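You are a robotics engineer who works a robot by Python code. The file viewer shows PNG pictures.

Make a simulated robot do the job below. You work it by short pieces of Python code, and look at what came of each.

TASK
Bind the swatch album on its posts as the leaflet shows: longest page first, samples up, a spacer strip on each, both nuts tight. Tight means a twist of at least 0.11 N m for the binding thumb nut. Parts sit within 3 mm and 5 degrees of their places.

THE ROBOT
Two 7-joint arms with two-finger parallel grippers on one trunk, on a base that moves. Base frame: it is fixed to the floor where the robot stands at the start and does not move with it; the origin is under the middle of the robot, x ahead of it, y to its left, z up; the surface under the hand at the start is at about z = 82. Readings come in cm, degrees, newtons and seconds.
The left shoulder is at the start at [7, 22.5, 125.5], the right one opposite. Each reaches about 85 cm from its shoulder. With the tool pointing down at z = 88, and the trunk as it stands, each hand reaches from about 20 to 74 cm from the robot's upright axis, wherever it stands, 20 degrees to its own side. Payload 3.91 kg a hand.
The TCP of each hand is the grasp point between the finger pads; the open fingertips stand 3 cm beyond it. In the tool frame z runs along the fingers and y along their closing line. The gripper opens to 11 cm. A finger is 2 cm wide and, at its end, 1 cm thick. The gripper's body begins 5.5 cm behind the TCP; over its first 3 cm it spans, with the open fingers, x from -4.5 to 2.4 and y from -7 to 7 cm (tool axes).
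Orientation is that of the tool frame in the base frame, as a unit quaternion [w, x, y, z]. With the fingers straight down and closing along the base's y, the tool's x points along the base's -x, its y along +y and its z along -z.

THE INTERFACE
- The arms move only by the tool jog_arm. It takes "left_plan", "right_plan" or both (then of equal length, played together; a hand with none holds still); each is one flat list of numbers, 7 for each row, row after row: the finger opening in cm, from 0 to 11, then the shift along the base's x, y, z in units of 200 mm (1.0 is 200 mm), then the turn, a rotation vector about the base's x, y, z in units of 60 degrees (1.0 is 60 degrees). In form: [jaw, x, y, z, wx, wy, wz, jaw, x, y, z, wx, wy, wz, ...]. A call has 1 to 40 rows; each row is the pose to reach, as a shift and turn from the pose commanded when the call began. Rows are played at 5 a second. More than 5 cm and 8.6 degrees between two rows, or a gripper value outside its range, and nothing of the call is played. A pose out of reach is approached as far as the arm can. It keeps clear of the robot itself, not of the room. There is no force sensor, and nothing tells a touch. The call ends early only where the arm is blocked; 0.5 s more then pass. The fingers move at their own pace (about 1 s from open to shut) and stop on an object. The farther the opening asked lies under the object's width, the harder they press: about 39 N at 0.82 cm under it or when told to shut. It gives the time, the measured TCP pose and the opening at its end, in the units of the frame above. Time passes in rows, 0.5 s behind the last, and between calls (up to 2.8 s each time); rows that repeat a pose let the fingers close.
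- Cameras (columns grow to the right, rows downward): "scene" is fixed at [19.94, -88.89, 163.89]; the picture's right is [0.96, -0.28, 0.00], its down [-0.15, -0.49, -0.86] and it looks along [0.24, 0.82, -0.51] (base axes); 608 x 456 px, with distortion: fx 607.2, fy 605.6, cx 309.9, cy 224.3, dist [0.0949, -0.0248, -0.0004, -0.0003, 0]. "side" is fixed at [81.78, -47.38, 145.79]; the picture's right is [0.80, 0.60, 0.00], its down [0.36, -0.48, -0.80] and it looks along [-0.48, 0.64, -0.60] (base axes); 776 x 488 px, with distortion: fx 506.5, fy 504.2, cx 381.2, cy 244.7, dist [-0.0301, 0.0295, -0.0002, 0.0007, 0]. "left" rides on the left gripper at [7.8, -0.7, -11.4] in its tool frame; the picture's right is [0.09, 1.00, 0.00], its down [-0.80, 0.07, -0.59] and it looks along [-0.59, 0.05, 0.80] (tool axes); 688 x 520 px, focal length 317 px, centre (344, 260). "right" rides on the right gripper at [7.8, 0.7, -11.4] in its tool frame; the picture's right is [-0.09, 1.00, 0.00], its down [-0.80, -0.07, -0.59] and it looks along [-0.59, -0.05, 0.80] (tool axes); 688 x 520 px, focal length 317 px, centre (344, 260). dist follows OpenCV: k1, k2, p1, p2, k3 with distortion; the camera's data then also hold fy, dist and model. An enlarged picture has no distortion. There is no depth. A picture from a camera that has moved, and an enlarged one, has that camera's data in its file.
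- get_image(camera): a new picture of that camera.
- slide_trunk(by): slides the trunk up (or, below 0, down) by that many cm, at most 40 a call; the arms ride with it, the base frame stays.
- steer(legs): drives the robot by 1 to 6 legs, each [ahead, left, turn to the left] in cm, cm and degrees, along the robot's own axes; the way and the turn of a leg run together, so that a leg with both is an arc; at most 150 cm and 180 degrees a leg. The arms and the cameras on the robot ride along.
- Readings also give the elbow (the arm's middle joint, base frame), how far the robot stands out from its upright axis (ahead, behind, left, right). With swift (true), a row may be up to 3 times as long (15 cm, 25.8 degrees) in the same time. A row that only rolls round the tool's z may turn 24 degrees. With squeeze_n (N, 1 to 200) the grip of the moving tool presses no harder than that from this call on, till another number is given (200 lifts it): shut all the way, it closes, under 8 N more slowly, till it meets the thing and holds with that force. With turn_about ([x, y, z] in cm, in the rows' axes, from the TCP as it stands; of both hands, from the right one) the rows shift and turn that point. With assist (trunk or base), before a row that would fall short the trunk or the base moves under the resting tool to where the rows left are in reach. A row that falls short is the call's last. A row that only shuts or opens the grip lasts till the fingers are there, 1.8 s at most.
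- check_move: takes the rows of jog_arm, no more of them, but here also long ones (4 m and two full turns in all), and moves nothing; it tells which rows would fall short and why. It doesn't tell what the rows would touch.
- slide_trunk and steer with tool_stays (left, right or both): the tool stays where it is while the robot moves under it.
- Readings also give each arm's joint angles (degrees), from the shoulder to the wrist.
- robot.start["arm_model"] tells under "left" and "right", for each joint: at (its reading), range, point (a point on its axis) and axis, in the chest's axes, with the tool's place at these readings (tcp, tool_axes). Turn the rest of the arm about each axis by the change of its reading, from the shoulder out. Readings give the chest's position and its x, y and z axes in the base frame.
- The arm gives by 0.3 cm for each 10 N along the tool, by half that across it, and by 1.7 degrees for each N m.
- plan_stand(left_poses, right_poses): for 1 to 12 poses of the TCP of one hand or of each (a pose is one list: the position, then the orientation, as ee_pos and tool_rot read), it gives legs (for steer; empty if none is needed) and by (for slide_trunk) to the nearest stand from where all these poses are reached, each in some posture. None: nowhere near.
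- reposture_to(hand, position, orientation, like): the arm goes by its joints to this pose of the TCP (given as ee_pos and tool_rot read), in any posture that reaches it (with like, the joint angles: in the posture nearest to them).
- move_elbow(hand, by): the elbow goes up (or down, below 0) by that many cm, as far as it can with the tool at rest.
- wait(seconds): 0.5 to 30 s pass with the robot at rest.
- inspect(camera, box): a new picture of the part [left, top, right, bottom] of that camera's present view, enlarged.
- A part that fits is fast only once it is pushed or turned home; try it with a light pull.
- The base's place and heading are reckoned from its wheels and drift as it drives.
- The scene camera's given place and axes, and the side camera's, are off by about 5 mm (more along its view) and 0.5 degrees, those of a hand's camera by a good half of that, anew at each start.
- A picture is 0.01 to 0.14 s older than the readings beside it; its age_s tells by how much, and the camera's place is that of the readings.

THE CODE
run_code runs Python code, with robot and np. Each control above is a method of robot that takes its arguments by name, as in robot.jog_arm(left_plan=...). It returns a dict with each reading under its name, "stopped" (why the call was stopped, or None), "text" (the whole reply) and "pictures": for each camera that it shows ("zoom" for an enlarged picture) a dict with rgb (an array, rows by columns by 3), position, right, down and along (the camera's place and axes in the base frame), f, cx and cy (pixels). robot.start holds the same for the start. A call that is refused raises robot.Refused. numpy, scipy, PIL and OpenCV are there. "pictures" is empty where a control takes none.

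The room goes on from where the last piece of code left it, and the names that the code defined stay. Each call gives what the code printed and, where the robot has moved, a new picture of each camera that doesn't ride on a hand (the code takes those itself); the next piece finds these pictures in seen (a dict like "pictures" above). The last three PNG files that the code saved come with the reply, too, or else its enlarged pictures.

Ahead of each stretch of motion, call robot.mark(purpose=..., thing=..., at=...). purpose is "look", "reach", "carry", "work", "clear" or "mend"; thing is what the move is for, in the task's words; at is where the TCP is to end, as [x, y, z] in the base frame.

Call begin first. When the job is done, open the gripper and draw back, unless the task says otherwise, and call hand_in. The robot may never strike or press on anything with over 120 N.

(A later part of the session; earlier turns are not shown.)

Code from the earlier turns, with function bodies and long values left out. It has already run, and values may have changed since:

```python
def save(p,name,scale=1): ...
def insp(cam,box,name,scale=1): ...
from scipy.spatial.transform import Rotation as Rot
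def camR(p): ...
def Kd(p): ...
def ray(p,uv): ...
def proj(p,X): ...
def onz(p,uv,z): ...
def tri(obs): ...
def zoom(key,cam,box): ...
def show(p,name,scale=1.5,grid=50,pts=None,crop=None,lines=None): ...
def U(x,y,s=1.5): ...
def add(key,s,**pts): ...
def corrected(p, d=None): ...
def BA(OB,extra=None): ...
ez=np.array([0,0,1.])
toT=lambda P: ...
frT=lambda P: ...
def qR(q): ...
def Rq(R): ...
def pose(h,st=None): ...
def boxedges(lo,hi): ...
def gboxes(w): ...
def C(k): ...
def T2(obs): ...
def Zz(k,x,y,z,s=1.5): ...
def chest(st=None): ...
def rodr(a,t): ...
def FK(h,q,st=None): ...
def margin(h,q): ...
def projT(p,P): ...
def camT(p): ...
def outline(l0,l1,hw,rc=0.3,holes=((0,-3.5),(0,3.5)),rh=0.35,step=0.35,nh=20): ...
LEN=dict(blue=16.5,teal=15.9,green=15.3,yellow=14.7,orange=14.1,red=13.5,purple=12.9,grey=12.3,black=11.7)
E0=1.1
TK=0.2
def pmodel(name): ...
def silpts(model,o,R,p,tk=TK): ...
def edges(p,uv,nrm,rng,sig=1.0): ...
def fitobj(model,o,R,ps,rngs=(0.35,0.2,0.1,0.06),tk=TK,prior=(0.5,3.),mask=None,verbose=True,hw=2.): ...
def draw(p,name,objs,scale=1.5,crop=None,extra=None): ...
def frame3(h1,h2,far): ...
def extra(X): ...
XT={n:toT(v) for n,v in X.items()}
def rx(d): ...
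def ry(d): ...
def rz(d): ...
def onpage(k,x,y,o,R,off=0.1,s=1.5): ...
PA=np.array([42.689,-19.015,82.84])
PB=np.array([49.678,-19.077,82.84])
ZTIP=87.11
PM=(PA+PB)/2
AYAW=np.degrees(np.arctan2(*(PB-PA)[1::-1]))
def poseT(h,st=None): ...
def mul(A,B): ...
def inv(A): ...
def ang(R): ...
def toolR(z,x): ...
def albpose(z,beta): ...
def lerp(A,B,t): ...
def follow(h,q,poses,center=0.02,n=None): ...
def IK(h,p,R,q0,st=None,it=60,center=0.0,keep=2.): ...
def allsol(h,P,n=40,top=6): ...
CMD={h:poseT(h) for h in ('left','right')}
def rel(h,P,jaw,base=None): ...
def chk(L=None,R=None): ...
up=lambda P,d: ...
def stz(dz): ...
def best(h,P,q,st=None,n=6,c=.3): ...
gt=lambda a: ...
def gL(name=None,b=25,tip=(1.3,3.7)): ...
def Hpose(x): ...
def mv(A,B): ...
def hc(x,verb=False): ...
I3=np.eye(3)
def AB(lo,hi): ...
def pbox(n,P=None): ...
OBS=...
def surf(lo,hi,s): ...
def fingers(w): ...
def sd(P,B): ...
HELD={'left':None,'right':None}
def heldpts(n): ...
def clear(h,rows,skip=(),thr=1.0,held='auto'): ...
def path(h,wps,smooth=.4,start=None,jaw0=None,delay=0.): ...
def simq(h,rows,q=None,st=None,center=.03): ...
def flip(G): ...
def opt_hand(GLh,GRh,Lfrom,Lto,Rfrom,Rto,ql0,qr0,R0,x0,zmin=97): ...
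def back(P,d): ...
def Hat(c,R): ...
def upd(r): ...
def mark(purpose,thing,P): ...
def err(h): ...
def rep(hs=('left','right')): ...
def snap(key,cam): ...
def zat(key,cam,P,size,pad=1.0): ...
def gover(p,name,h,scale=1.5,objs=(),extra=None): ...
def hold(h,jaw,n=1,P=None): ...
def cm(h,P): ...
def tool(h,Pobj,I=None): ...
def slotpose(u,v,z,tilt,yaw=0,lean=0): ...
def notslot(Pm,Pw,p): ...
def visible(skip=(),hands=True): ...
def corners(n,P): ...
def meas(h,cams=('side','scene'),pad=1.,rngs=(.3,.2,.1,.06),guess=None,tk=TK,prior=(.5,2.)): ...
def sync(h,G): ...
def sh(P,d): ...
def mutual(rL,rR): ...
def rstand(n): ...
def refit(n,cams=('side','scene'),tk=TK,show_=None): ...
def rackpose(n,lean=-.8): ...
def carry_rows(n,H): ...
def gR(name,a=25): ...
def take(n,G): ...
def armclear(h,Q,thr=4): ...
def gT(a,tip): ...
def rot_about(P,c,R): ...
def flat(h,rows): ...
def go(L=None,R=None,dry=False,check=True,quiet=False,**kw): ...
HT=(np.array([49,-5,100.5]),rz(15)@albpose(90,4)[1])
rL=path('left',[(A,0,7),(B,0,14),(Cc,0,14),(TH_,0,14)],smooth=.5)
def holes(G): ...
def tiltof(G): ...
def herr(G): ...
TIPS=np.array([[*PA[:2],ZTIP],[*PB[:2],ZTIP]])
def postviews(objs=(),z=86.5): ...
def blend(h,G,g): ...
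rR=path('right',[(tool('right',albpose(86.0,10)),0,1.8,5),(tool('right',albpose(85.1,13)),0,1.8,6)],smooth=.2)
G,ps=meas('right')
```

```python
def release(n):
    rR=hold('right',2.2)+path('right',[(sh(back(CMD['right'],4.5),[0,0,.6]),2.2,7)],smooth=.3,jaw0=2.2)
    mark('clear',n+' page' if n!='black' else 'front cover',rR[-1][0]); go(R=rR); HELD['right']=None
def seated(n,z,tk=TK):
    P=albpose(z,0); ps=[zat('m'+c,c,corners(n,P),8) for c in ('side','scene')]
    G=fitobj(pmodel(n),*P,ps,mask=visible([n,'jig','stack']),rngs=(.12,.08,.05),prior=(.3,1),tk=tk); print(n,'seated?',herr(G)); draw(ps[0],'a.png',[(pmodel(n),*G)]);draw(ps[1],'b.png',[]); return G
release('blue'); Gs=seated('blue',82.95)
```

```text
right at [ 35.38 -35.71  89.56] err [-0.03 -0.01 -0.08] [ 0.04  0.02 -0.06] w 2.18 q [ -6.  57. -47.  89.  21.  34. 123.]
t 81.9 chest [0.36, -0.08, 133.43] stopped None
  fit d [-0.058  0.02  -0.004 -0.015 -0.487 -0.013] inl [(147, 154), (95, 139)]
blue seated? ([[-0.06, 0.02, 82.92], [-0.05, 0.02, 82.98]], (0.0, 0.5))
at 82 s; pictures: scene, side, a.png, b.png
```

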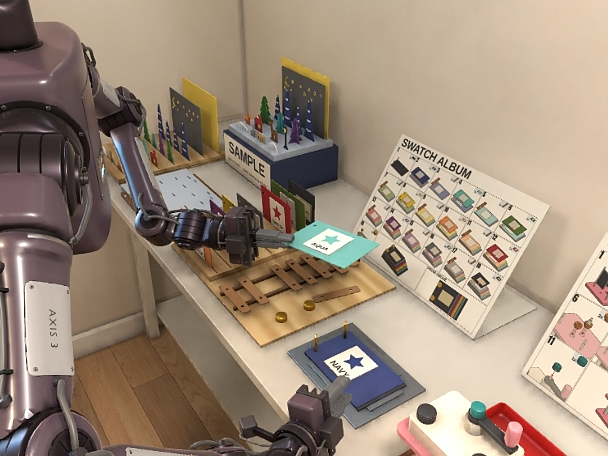

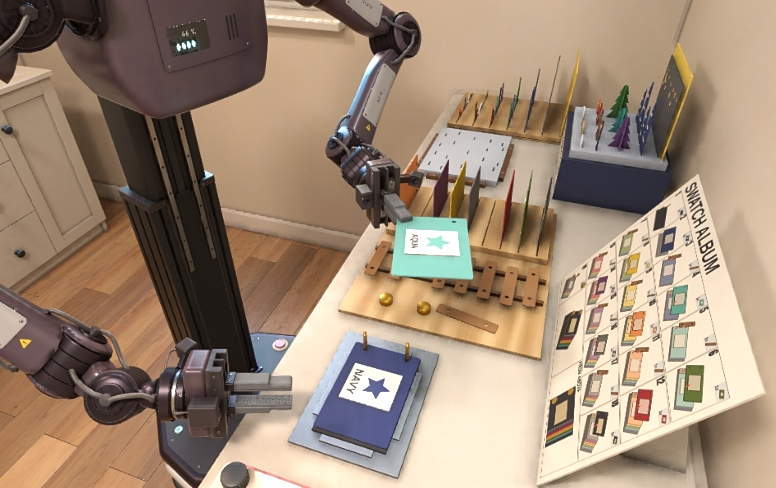

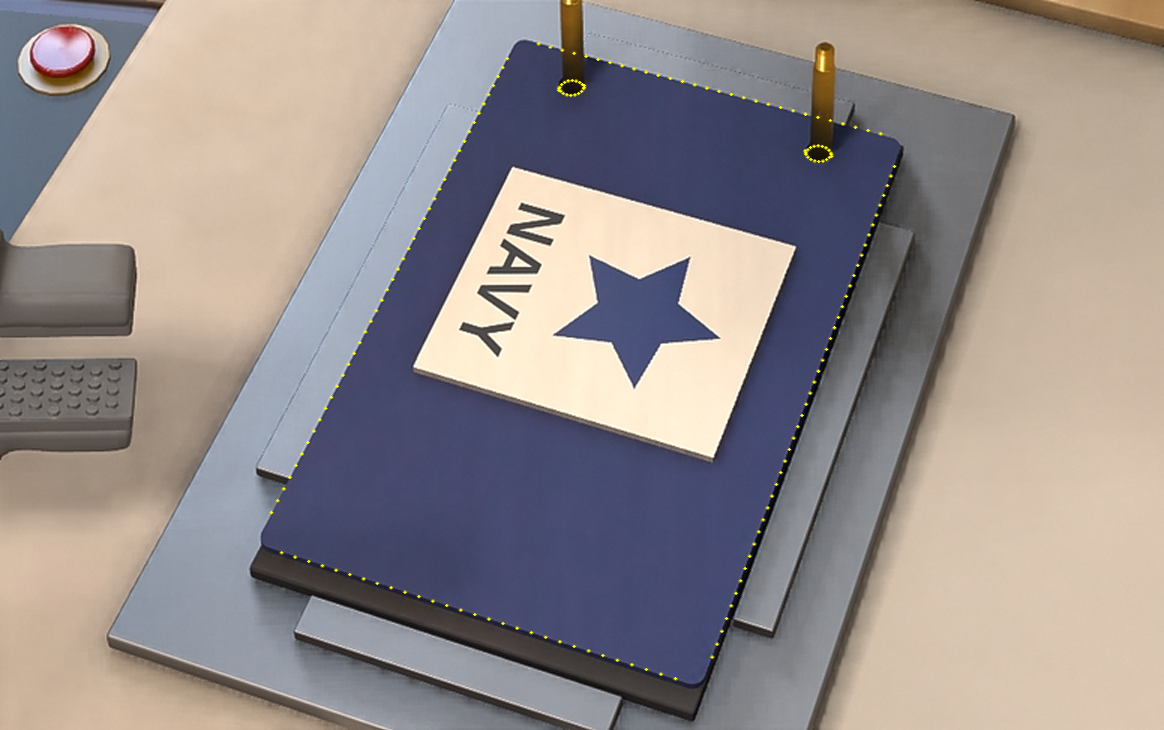

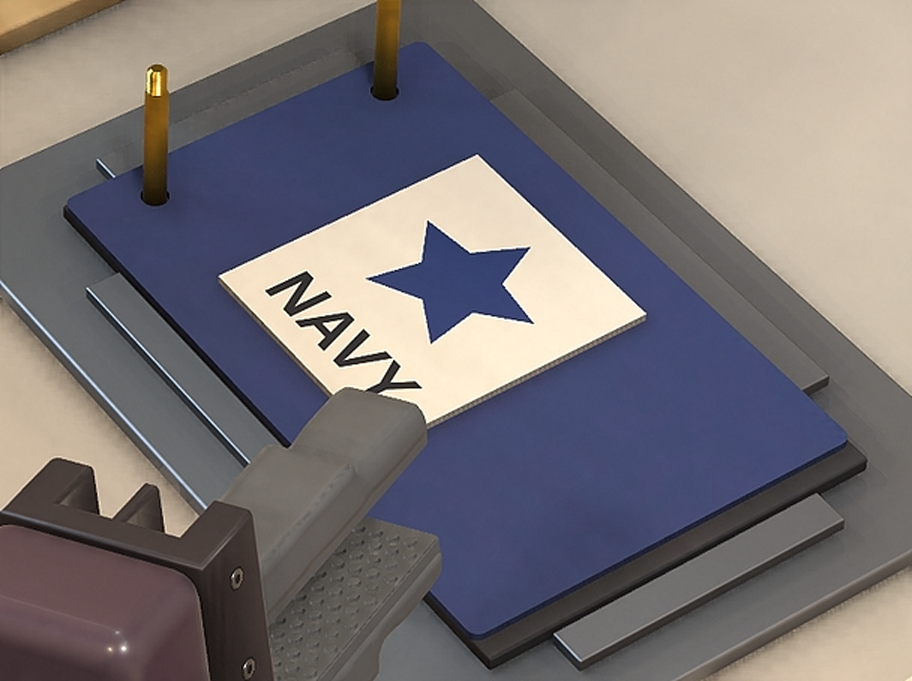

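```python
OBS['stack']=AB((40.6,-35,82),(51.8,-17.9,83.25))
G,ps=meas('left',rngs=(.8,.4,.2,.06)); print(G[0]-HT[0],np.degrees(Rot.from_matrix(G[1]@HT[1].T).as_rotvec())); sync('left',G); draw(ps[0],'c.png',[(pmodel('teal'),*G)])
TR=cm('right',mul(G,gR('teal')))
rR=path('right',[(back(TR,6),2,16),(back(TR,3),2,10),(TR,2,6)],smooth=.4); print(mutual(hold('left',0),rR),clear('right',rR)); simq('right',rR)
mark('reach','teal page',TR); go(R=rR+hold('right',0,1,TR))
G2,ps=meas('left',guess=G,rngs=(.3,.15,.06)); print(G2[0]-G[0],ang(G2[1]@G[1].T)); gover(ps[0],'a.png','right',objs=[(pmodel('teal'),*G2)])
HELD['right']=('teal',mul(inv(CMD['right']),G2))
SM=outline(-1.1,1.1,5.5,rc=.3,step=.25)
def pmodel(name): return outline(-E0,LEN[name]-E0,5.5) if name in LEN else SM
SP={}
for i in range(1,8):
    o,R=frame3(XT['S%da'%i],XT['S%db'%i],XT['S%da'%i]+[1,0,0]); SP['S%d'%i]=fitobj(SM,o-[0,0,.1],R,[C('s1'),C('d1')]+([C('l0')] if i<3 else []),rngs=(.15,.1,.05),prior=(.2,1)); print(SP['S%d'%i][0],SP['S%d'%i][1][:,1])
draw(C('k3'),'b.png',[(SM,*SP['S1']),(SM,*SP['S2'])])
```

```text
fit d [-0.043  0.003 -0.007  0.352  0.149 -0.252] inl [(146, 154), (136, 152)]
[0.058 0.019 0.006] [ 0.209  0.138 -0.097]
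{'hands': (11.16, 11), 'right-teal': (0.89, 11)} {}
 sim right 12 rows; end [ 15.  47. -50. 100.  -3.  20. 126.] min margin [61. 70. 97. 39. 64. 82. 44.] err 0.0
right at [ 46.19 -20.61 101.36] err [-0.02  0.11 -0.11] [-0.03  0.04  0.09] w 0.07 q [ 15.  48. -51. 101.  -2.  20. 126.]
t 85.9 chest [0.4, 0.02, 133.42] stopped None
  fit d [-0.011  0.034 -0.035  0.239  0.146 -0.06 ] inl [(141, 144), (119, 133)]
[-0.011  0.034 -0.035] 0.2866431996569404
  fit d [ 0.005  0.005  0.032 -0.011  0.281 -0.033] inl [(56, 134), (65, 133), (96, 134)]
[37.062  3.514 83.755] [-0.001  1.     0.001]
  fit d [-0.004 -0.077  0.089  0.093 -4.008 -0.05 ] inl [(45, 134), (87, 134), (91, 134)]
[41.696  3.821 83.821] [-0.001  1.     0.001]
  fit d [-0.013 -0.066  0.091  0.011  4.133  0.006] inl [(74, 134), (63, 133)]
[50.096  3.836 83.822] [0.001 1.    0.001]
  fit d [-0.021 -0.042  0.103  0.077  5.145 -0.075] inl [(76, 134), (86, 134)]
[54.283  3.864 83.831] [0.    1.    0.002]
  fit d [ 0.002 -0.044  0.096 -0.041  4.921 -0.155] inl [(56, 129), (95, 134)]
[58.477  3.859 83.819] [-0.001  1.     0.001]
  fit d [ 0.001  0.015  0.072 -0.242  5.548 -0.281] inl [(77, 134), (95, 134)]
[62.598  3.524 83.801] [-0.001  1.    -0.003]
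  fit d [-0.001 -0.017  0.103  0.041  3.752 -0.115] inl [(62, 133), (94, 134)]
[66.492  4.398 83.83 ] [-0.001  1.     0.   ]
at 86 s; pictures: scene, side, c.png, a.png, b.png
```

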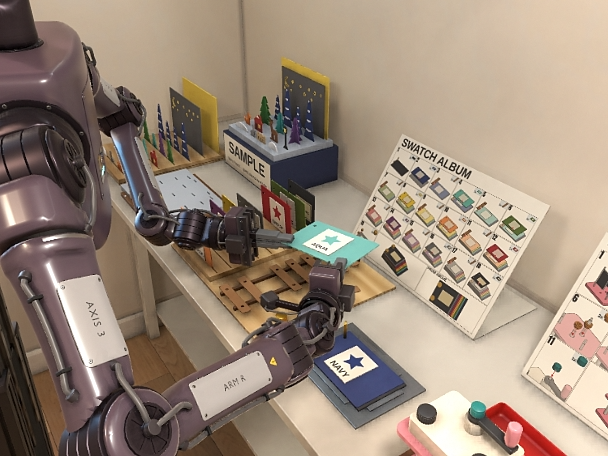

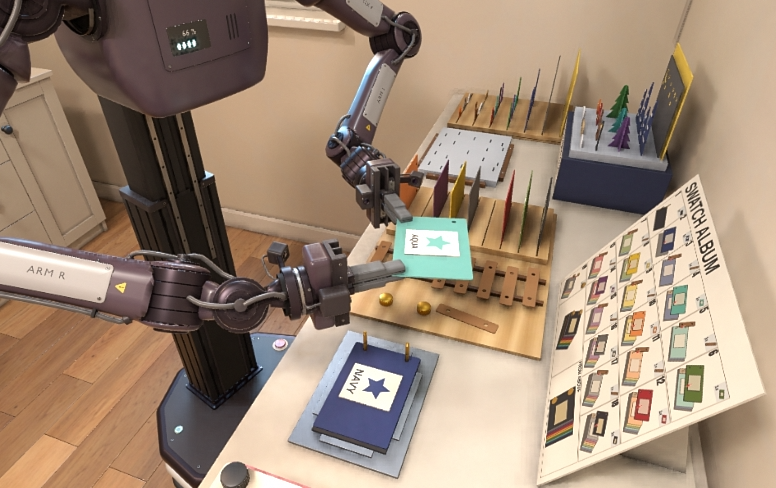

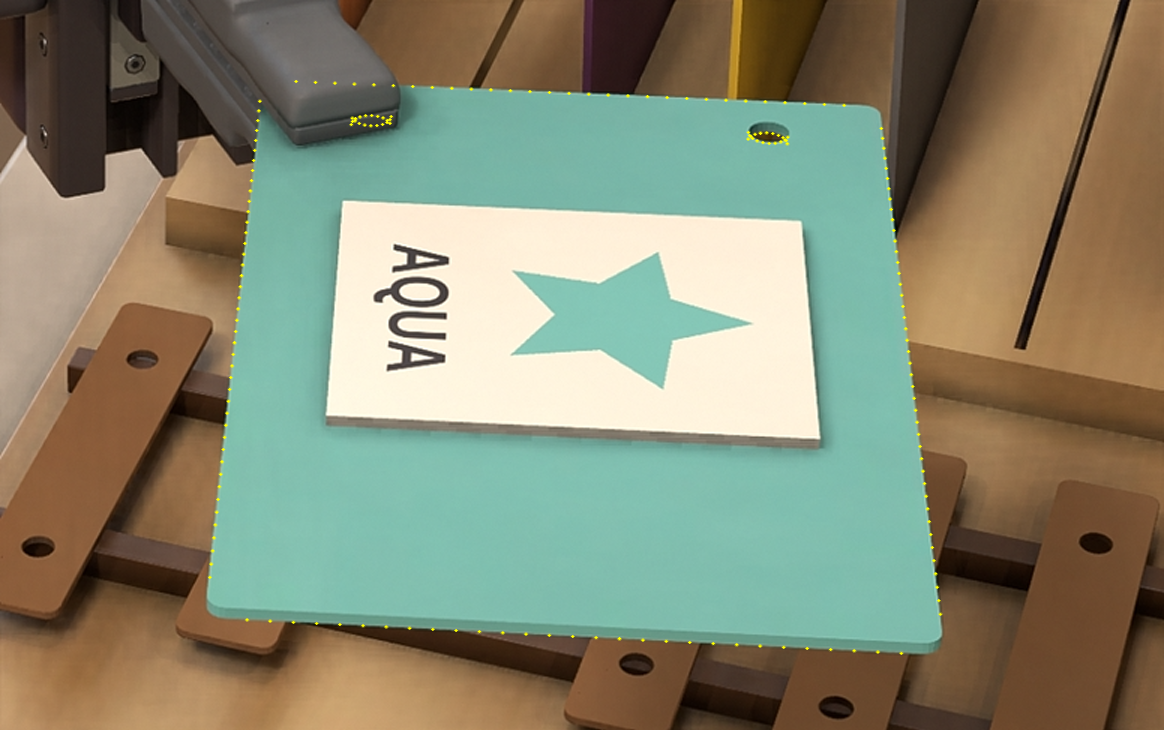

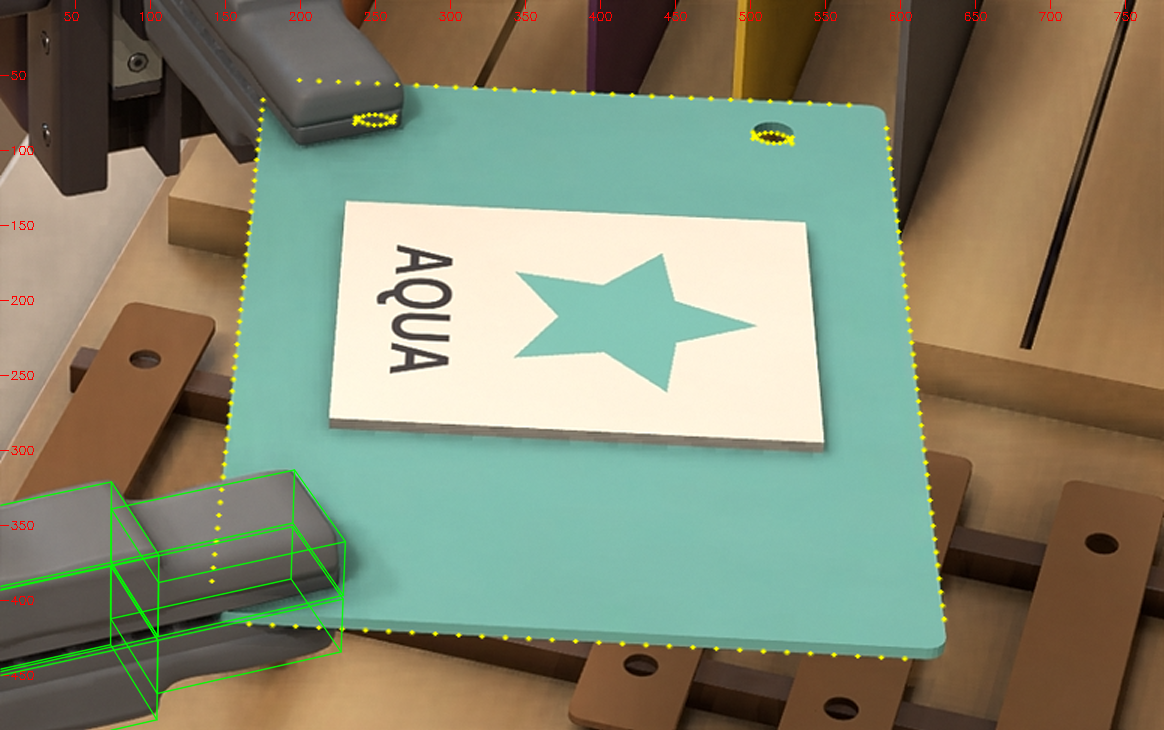

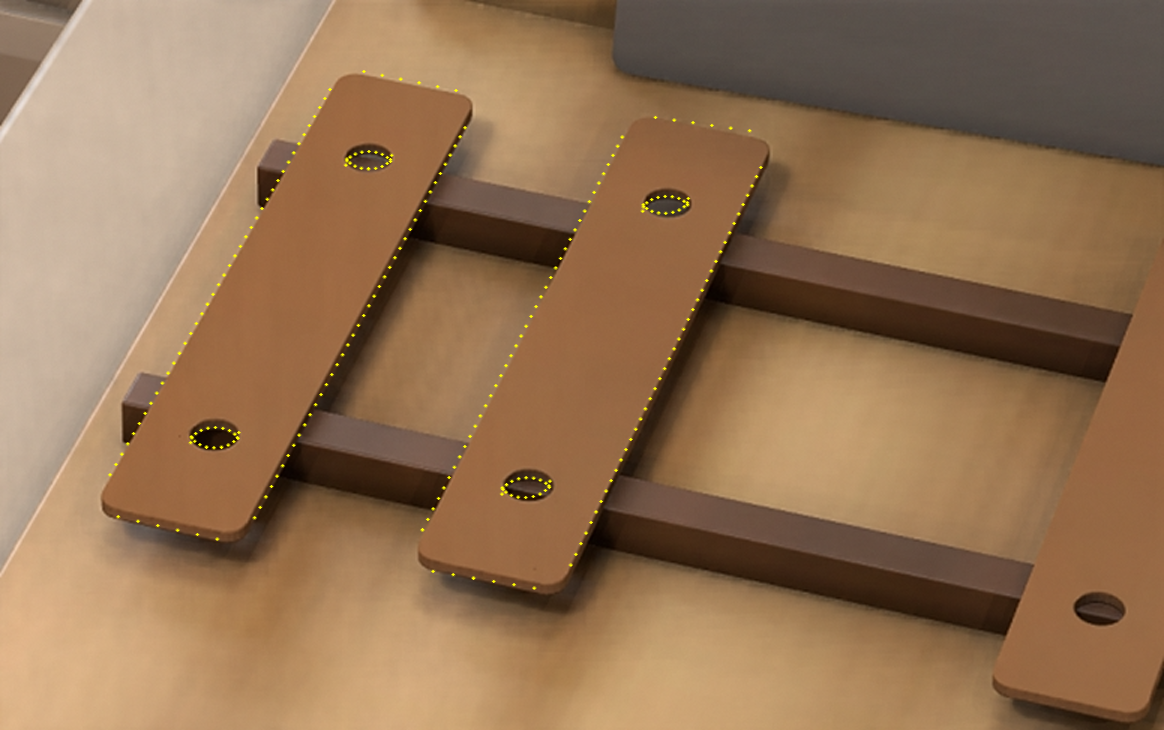

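```python
for hw in (1.0,1.05):
  for tk in (.16,.2):
    SM=outline(-hw,hw,5.5,rc=.3,step=.25)
    for i in (1,2):
        o,R=frame3(XT['S%da'%i],XT['S%db'%i],XT['S%da'%i]+[1,0,0]); print(hw,tk,end=''); fitobj(SM,o-[0,0,.1],R,[C('s1'),C('k3'),C('l0')],rngs=(.1,.07,.05),prior=(.2,1),tk=tk)
SM=outline(-1.,1.,5.5,rc=.3,step=.25)
for i in range(1,8):
    o,R=frame3(XT['S%da'%i],XT['S%db'%i],XT['S%da'%i]+[1,0,0]); o[2]=83.72; SP['S%d'%i]=(o,I3.copy())
o,R=frame3(XT['L2'],XT['L1'],XT['L1']+[0,1,0]); o[2]=82.9; SP['S8']=(o,R); print(SP['S8'])
def gS(dep=0.3): return np.array([0,0,3-.1-dep]),toolR([0,0,-1],[0,1,0])   # tool in the strip frame
TS=cm('left',mul(SP['S1'],gS()))
WAIT=(np.array([36.5,-27,94.]),albpose(90,10)[1])
rR=path('right',[(tool('right',WAIT),0,16)],smooth=.5,delay=.5)
HELD['left']=None
c0=CMD['left']; M=(np.array([39,0,100.]),lerp(c0,TS,.55)[1])
rL=path('left',[(back(c0,4.5),2,10),(M,3,16),(up(TS,5),3,16),(TS,3,6)],smooth=.4,jaw0=2)
print(clear('left',rL,thr=2),clear('right',rR,thr=2),mutual(rL,rR)); Q=simq('left',rL); print(armclear('left',Q)); simq('right',rR); go(L=rL,R=rR,dry=True)
```

```text
1.0 0.16  fit d [ 0.082 -0.004  0.018  0.028 -5.744 -0.113] inl [(62, 132), (66, 85), (36, 89)]
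1.0 0.16  fit d [ 0.091  0.01  -0.     0.167 -5.903 -0.106] inl [(60, 132), (64, 87), (26, 89)]
1.0 0.2  fit d [ 0.073 -0.007  0.019  0.177 -5.614 -0.15 ] inl [(80, 132), (64, 86), (29, 89)]
1.0 0.2  fit d [ 0.1   -0.012  0.009  0.247 -8.182 -0.102] inl [(67, 129), (61, 90), (36, 91)]
1.05 0.16  fit d [ 0.014 -0.078  0.092  0.13   1.755 -0.12 ] inl [(68, 134), (107, 127), (30, 134)]
1.05 0.16  fit d [ 0.031 -0.053  0.06   0.267  0.304 -0.095] inl [(75, 134), (66, 130), (32, 134)]
1.05 0.2  fit d [ 0.016 -0.091  0.095  0.006  1.006 -0.087] inl [(77, 134), (105, 131), (26, 134)]
1.05 0.2  fit d [ 0.022 -0.094  0.076  0.118  1.693 -0.061] inl [(70, 133), (115, 134), (36, 134)]
(array([56.731, -6.591, 82.9  ]), array([[ 0.187, -0.982,  0.005],
       [ 0.982,  0.187, -0.   ],
       [-0.001,  0.005,  1.   ]]))
{('fing', 'rails'): (-0.53, 21), ('fing', 'tray'): (0.52, 21), ('fing', 'table'): (1.37, 21)} {} {'hands': (11.66, 0), 'left-teal': (0.84, 0)}
 sim left 22 rows; end [ 55.  43. -90. 108. -72. -31.  77.] min margin [76. 65. 49.  5.  3. 51. 89.] err 0.0
{}
 sim right 14 rows; end [-22.  74. -38.  99.  35.  37. 138.] min margin [44. 71. 96. 39. 49. 78. 34.] err 0.0
dry 22 rows
at 86 s; pictures: scene, side
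```

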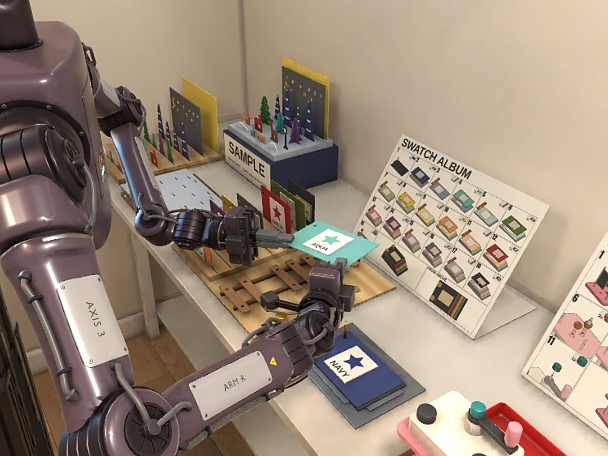

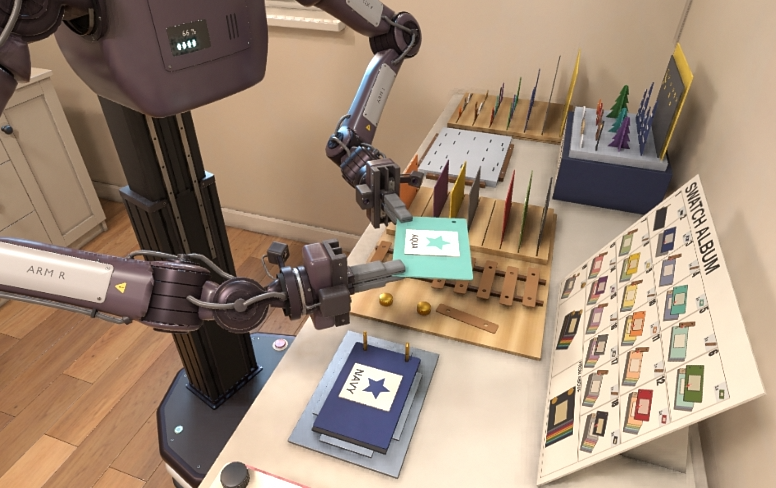

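```python
SM=outline(-1.05,1.05,5.5,rc=.3,step=.25)
OBS['rails']=AB((35.5,-2,82),(68.5,10,83.85))
WAIT=(np.array([34,-27,90.5]),albpose(90,10)[1])
rR=path('right',[(tool('right',sh(WAIT,[3,5,5])),0,16),(tool('right',WAIT),0,14)],smooth=.5,delay=.5)
TS=cm('left',mul(SP['S3'],gS())); M=(np.array([45,1,98.]),lerp(c0,TS,.5)[1])
rL=path('left',[(back(c0,4.5),2,10),(M,3,16),(up(TS,4),3,16),(TS,3,5)],smooth=.4,jaw0=2)
print(clear('left',rL,thr=2),clear('right',rR,thr=2),mutual(rL,rR)); Q=simq('left',rL); print(armclear('left',Q)); simq('right',rR)
mark('clear','teal page',CMD['left']); go(L=hold('left',2))
mark('reach','spacer strip',TS); go(L=rL,R=rR)
P=poseT('left'); gover(zat('x','side',P[0]+2*P[1][:,2],14),'b.png','left'); gover(zat('y','scene',P[0]+2*P[1][:,2],14),'c.png','left'); draw(zat('z','left',corners('S3',SP['S3']),10),'a.png',[(SM,*SP['S3'])])
```

```text
{('fing', 'rails'): (-0.53, 21), ('fing', 'tray'): (0.52, 21), ('fing', 'table'): (1.37, 21)} {} {'hands': (11.66, 0), 'left-teal': (0.84, 0)}
 sim left 22 rows; end [ 60.  39. -86.  84. -72. -21.  59.] min margin [ 88.  62.  50.  14.   7.  66. 110.] err 0.0
{}
 sim right 15 rows; end [-22.  70. -41.  93.  36.  41. 137.] min margin [44. 71. 96. 35. 48. 74. 35.] err 0.0
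left at [ 43.62  -4.44 100.4 ] err [0.09 0.   0.  ] [0.17 0.05 0.16] w 2.04 q [ 26.  54. -96. 110.  57.   4. -48.]
t 86.6 chest [0.4, 0.02, 133.42] stopped None
left at [50.    3.68 86.21] err [-0.01 -0.22 -0.11] [ 0.03  0.16 -0.07] w 3.01 q [ 58.  39. -83.  84. -73. -23.  58.]
right at [ 27.3  -41.33  93.17] err [ 0.08 -0.01  0.04] [ 0.03  0.19 -0.11] w 0.07 q [-20.  70. -43.  93.  38.  41. 138.]
t 92.0 chest [0.43, -0.18, 133.49] stopped None
at 92 s; pictures: scene, side, b.png, c.png, a.png
```

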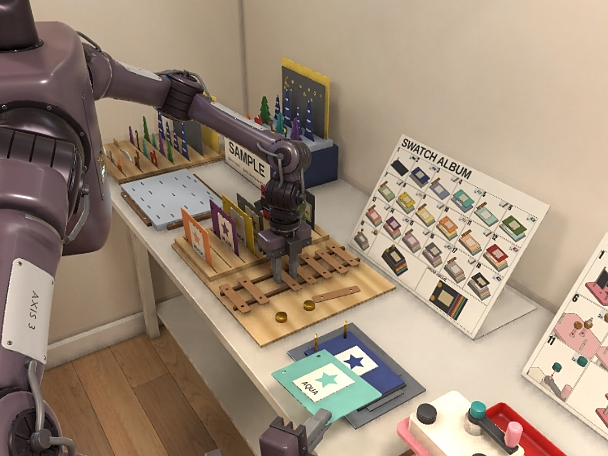

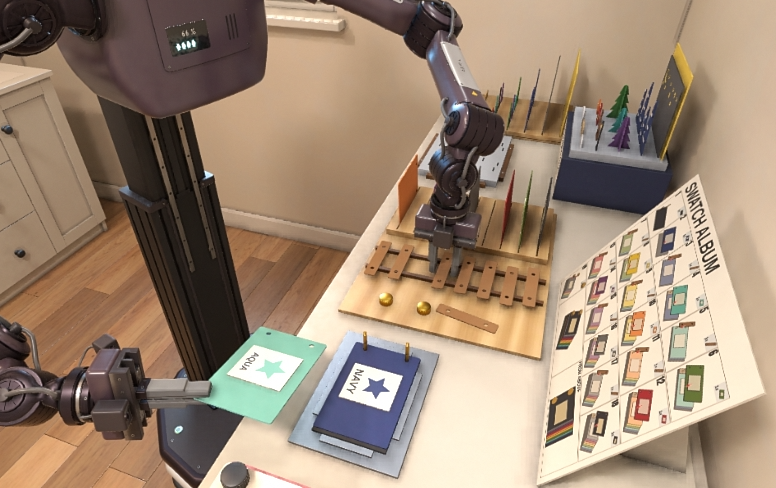

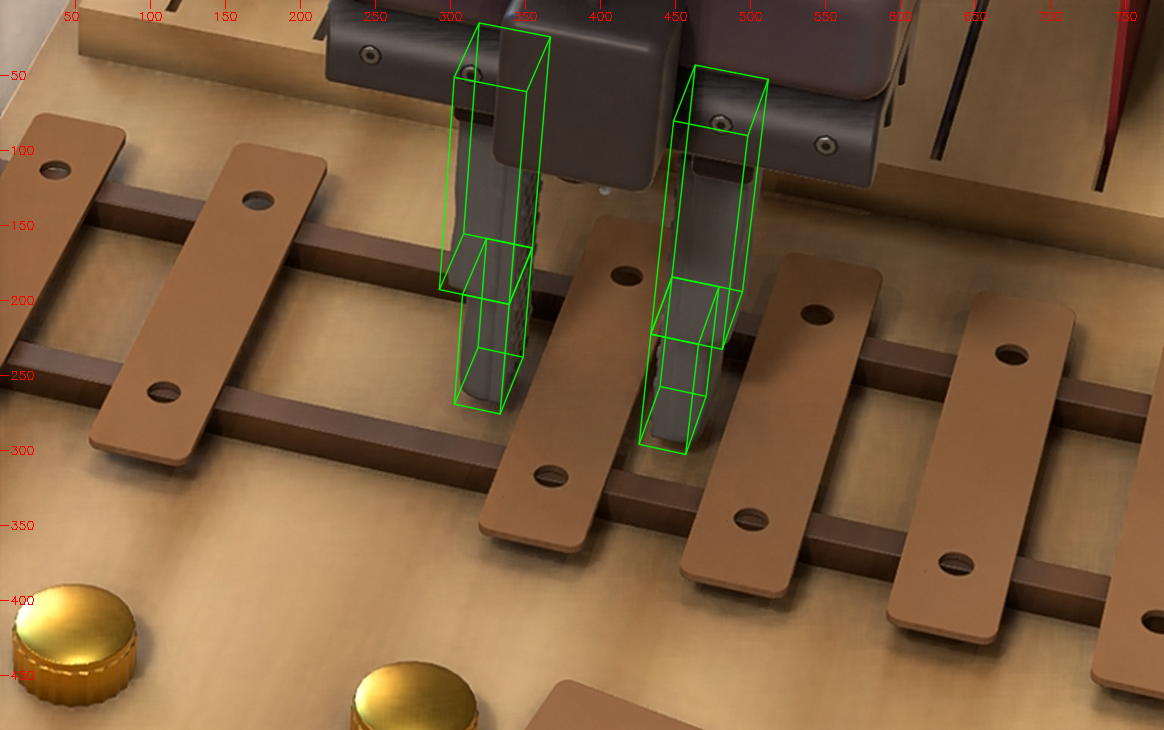

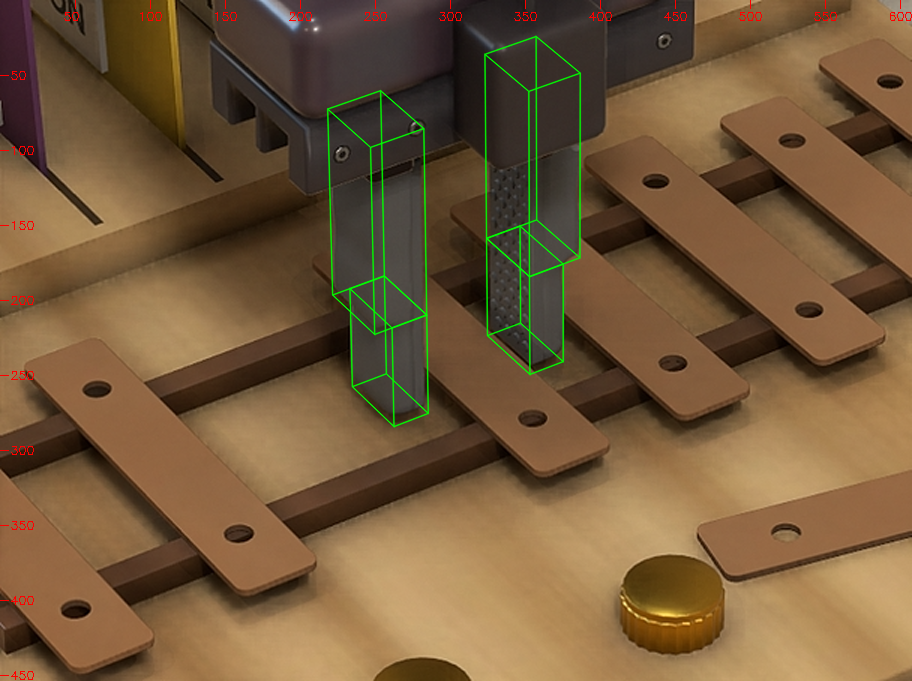

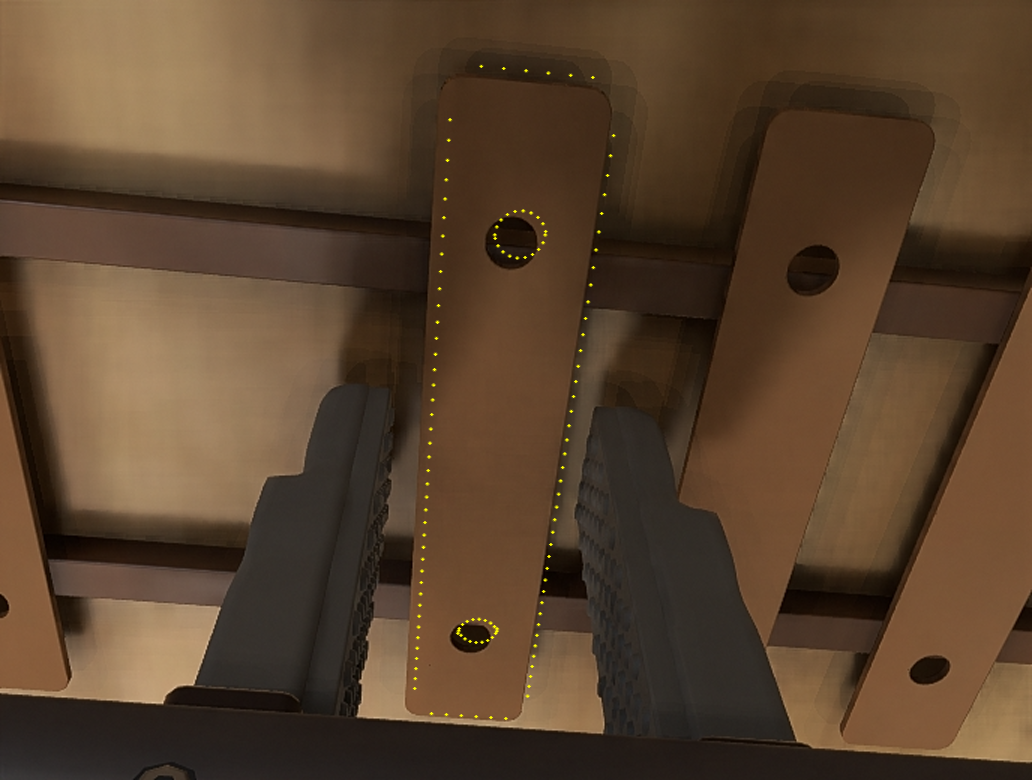

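```python
JS=1.55
def strippose(z): return np.array([PM[0],PM[1],z]),rz(AYAW-90)
def strip_carry(s):
    HELD['left']=(s,mul(inv(CMD['left']),SP[s])); c0=CMD['left']
    rL=path('left',[(up(c0,2.5),JS,8),(tool('left',sh(strippose(90.5),[0,1,0])),JS,18),(tool('left',strippose(87.75)),JS,7)],smooth=.5)
    return rL
def meas_strip(verbose=True):
    n,I=HELD['left']; P=mul(CMD['left'],I); ps=[zat('m'+c,c,corners(n,P),8,1.) for c in ('side','scene')]
    G=fitobj(SM,*P,ps,mask=visible([n]),rngs=(.3,.2,.1,.06),prior=(.5,.5)); return G,ps
mark('reach','spacer strip',TS); go(L=hold('left',JS))
rL=strip_carry('S3'); print(clear('left',rL,thr=1.5),mutual(rL,hold('right',0))); simq('left',rL)
mark('carry','spacer strip',rL[-1][0]); go(L=rL)
G,ps=meas_strip(); print(herr(G)); postviews([(SM,*G)],87.3); draw(zat('z','left',corners('S3',G),10),'c.png',[(SM,*G)],extra=TIPS)
```

```text
left at [50.03  3.67 86.19] err [ 0.02 -0.23 -0.13] [ 0.12  0.23 -0.07] w 2.09 q [ 58.  39. -83.  84. -73. -23.  58.]
t 93.2 chest [0.43, -0.18, 133.49] stopped None
{('fing', 'tray'): (0.86, 0), ('held', 'tray'): (1.16, 0), ('fing', 'rails'): (-0.19, 0), ('held', 'rails'): (0.11, 0), ('held', 'postA'): (0.54, 17), ('held', 'postB'): (0.54, 17)} {'hands': (20.27, 17), 'left-teal': (7.07, 17), 'right-S3': (22.52, 17)}
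 sim left 18 rows; end [  76.   -1. -104.   59.  -72.   -5.  -12.] min margin [ 92.  22.  43.  57.   7.  93. 113.] err 0.0
left at [ 46.15 -19.05  90.23] err [-0.04 -0.1  -0.12] [ 0.21 -0.15  0.2 ] w 2.09 q [  78.   -2. -106.   59.  -71.   -3.  -10.]
t 97.3 chest [0.47, -0.37, 133.45] stopped None
  fit d [ 0.024  0.113 -0.005  3.339  0.289  0.006] inl [(94, 97), (85, 94)]
([[0.02, 0.11, 87.76], [0.03, 0.11, 87.73]], (-3.3, -0.3))
at 97 s; pictures: scene, side, a.png, b.png, c.png
```

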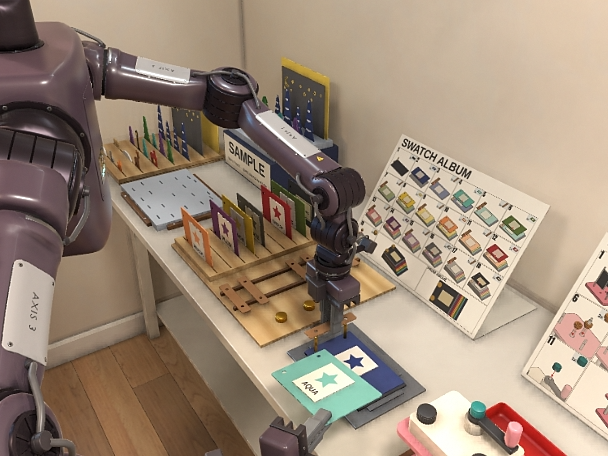

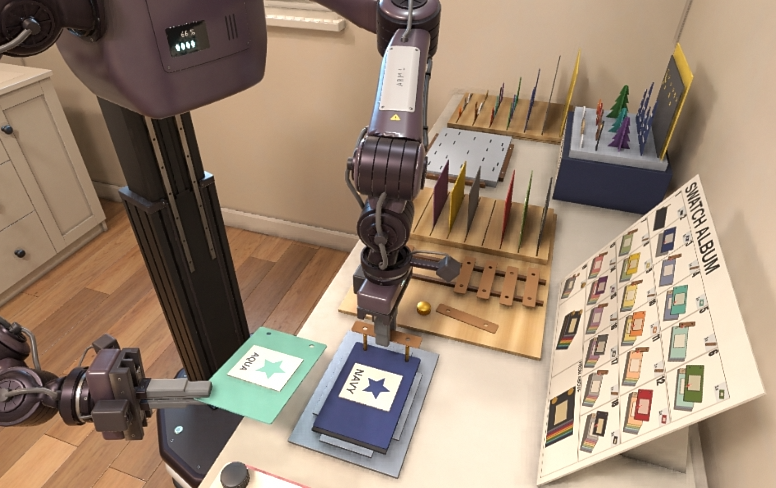

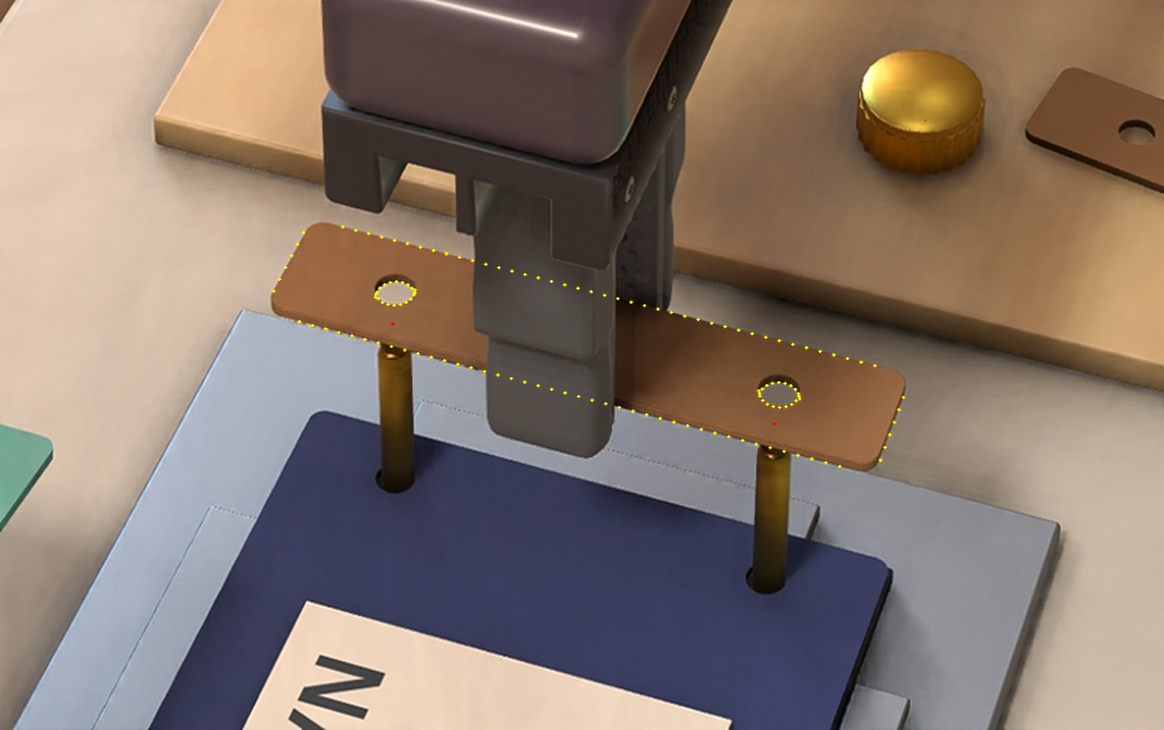

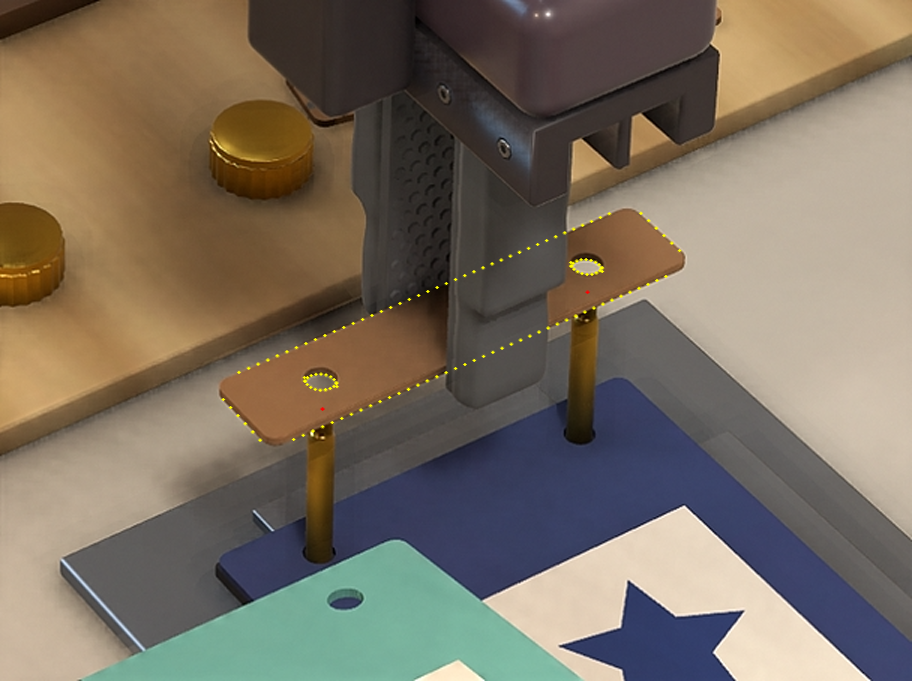

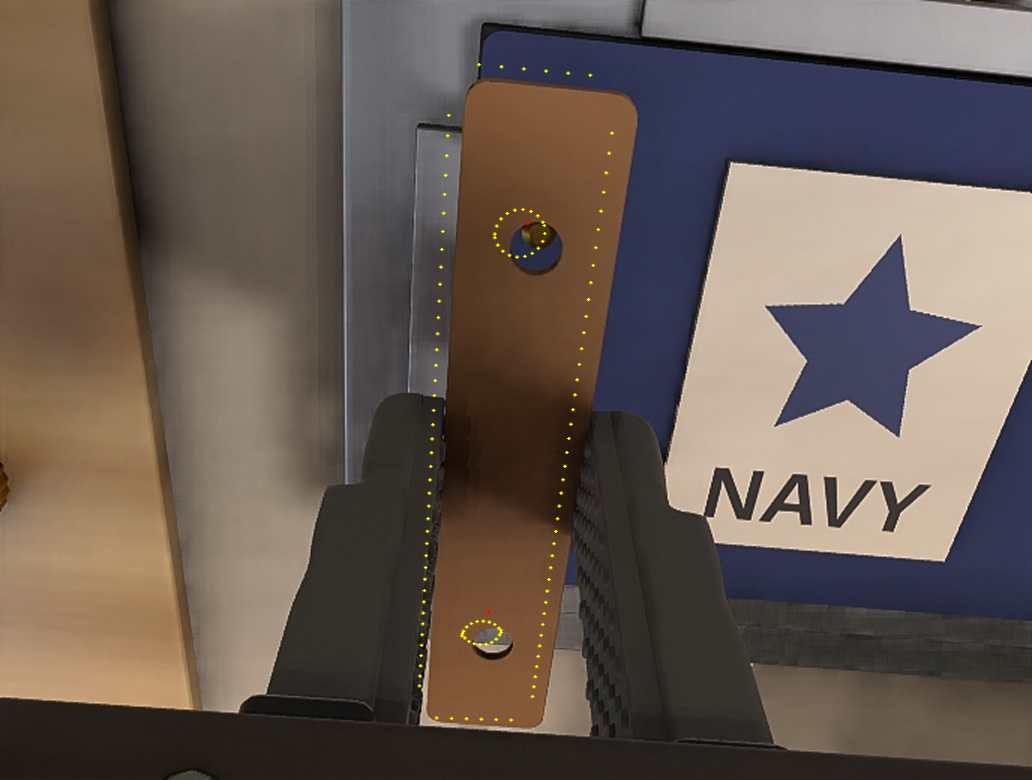

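```python
def noroll(G):
    T=G[1][:,1]; L=np.cross(T,ez); L/=np.linalg.norm(L); return G[0],np.array([L,T,np.cross(L,T)]).T
blend('left',noroll(G),.8)
rL=path('left',[(tool('left',strippose(87.45)),JS,1.5,5),(tool('left',strippose(85.9)),JS,1.8,5)],smooth=.2)
mark('carry','spacer strip',rL[-1][0]); go(L=rL)
G,ps=meas_strip(); print(herr(G)); postviews([],86)
```

```text
left at [ 46.17 -19.04  88.49] err [ 0.02  0.   -0.01] [ 0.06 -0.1   0.21] w 2.09 q [  76.   -3. -107.   57.  -69.   -4.  -11.]
t 99.6 chest [0.47, -0.39, 133.45] stopped None
  fit d [-0.005  0.029  0.127  2.97  -0.07   0.017] inl [(63, 67), (63, 64)]
([[-0.01, 0.03, 86.02], [-0.0, 0.03, 86.03]], (-3.0, 0.0))
at 100 s; pictures: scene, side, a.png, b.png
```

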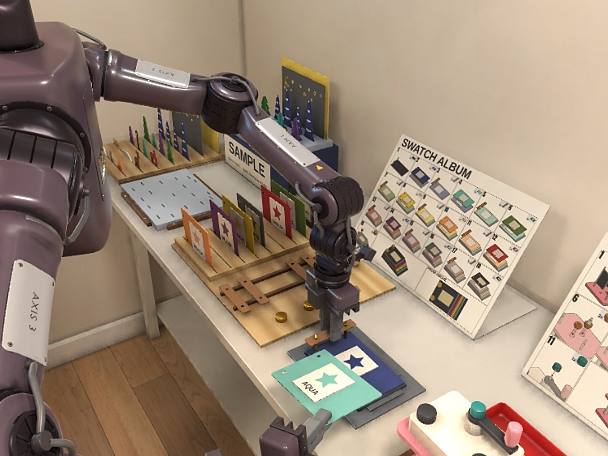

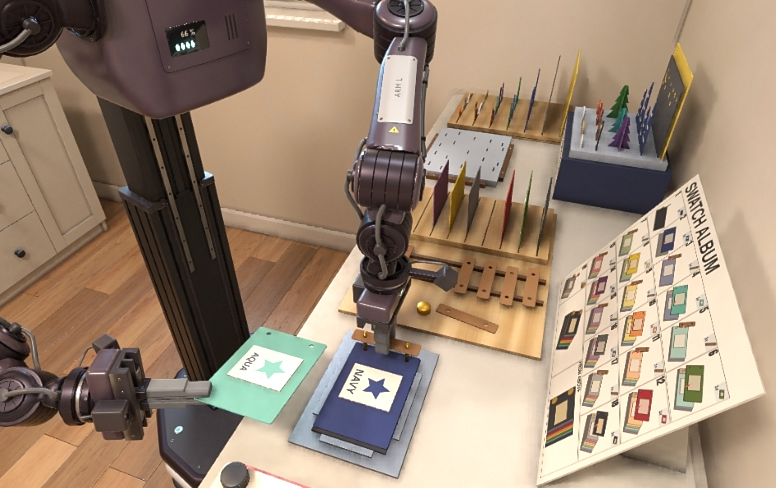

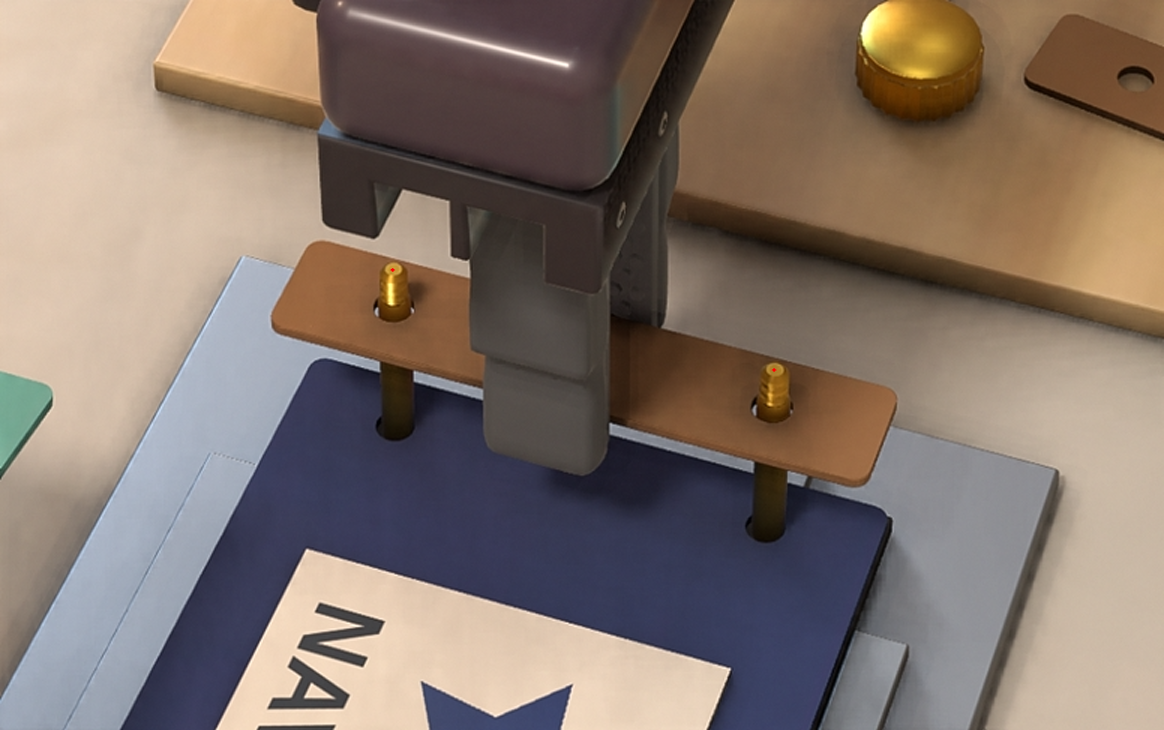

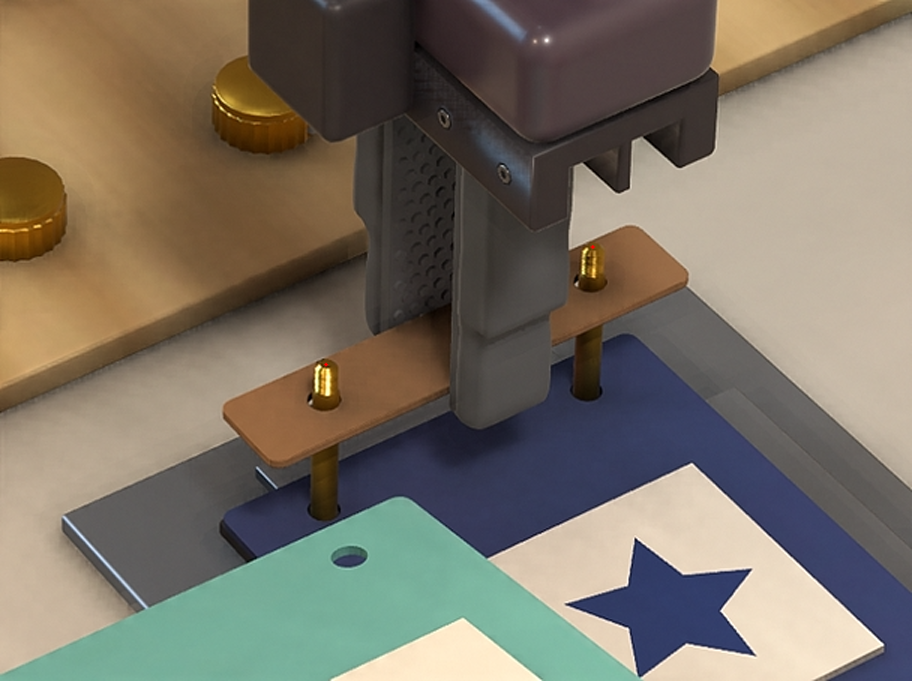

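```python
ZTOP=83.04   # top of the stack at the binding
def strip_down(extra=None):
    c0=CMD['left']; return path('left',[((np.array([c0[0][0],c0[0][1],ZTOP+3.17]),c0[1]),JS,4)],smooth=.3)
rL=strip_down(); mark('carry','spacer strip',rL[-1][0]); go(L=rL)
def strip_letgo():
    rL=hold('left',3)+path('left',[(up(CMD['left'],5.5),3,12)],smooth=.3,jaw0=3)
    mark('clear','spacer strip',rL[-1][0]); go(L=rL); HELD['left']=None
def strip_seated():
    P=strippose(ZTOP+.1); ps=[zat('m'+c,c,corners('S',P),8,1.) for c in ('side','scene')]
    G=fitobj(SM,*P,ps,mask=visible(['jig','stack']),rngs=(.1,.07,.05),prior=(.3,.5)); print('strip seated?',herr(G)); draw(ps[0],'c.png',[(SM,*G)]); return G
strip_letgo(); Gs=strip_seated(); ZTOP+=.2
TS=cm('left',mul(SP['S4'],gS()))
rL=path('left',[(up(TS,4.5),3,18),(TS,3,6)],smooth=.5)
Gb,ps=meas('right'); sync('right',Gb)
rR=path('right',[(tool('right',albpose(89.8,10)),0,12),(tool('right',albpose(87.9,10)),0,4)],smooth=.5,delay=.8)
print(clear('left',rL,thr=1.5),clear('right',rR,thr=1.5),mutual(rL,rR)); simq('left',rL); go(L=rL,R=rR,dry=True)
```

```text
left at [ 46.21 -19.11  86.3 ] err [ 0.06 -0.07  0.09] [-0.03  0.03  0.21] w 2.09 q [  73.   -4. -108.   53.  -66.   -4.  -13.]
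t 101.0 chest [0.46, -0.39, 133.45] stopped None
left at [ 46.26 -18.93  91.79] err [0.11 0.11 0.08] [-0.03  0.03  0.21] w 3.01 q [  80.   -1. -106.   62.  -71.   -2.   -8.]
t 102.7 chest [0.47, -0.38, 133.44] stopped None
  fit d [0.089 0.049 0.067 2.982 0.076 0.209] inl [(95, 103), (76, 78)]
strip seated? ([[0.08, 0.04, 83.21], [0.09, 0.06, 83.2]], (-3.0, -0.1))
  fit d [ 0.019 -0.043  0.026  0.05  -0.099 -0.252] inl [(158, 173), (133, 175)]
{('fing', 'rails'): (-0.53, 17), ('fing', 'tray'): (0.52, 17), ('fing', 'table'): (1.37, 17)} {('held', 'postA'): (0.64, 14), ('held', 'postB'): (0.64, 14)} {'hands': (20.84, 0), 'left-teal': (7.34, 0)}
 sim left 18 rows; end [ 70.  35. -98.  75. -66. -11.  56.] min margin [ 91.  23.  41.  61.  12. 104. 113.] err 0.0
dry 18 rows
at 103 s; pictures: scene, side, c.png
```

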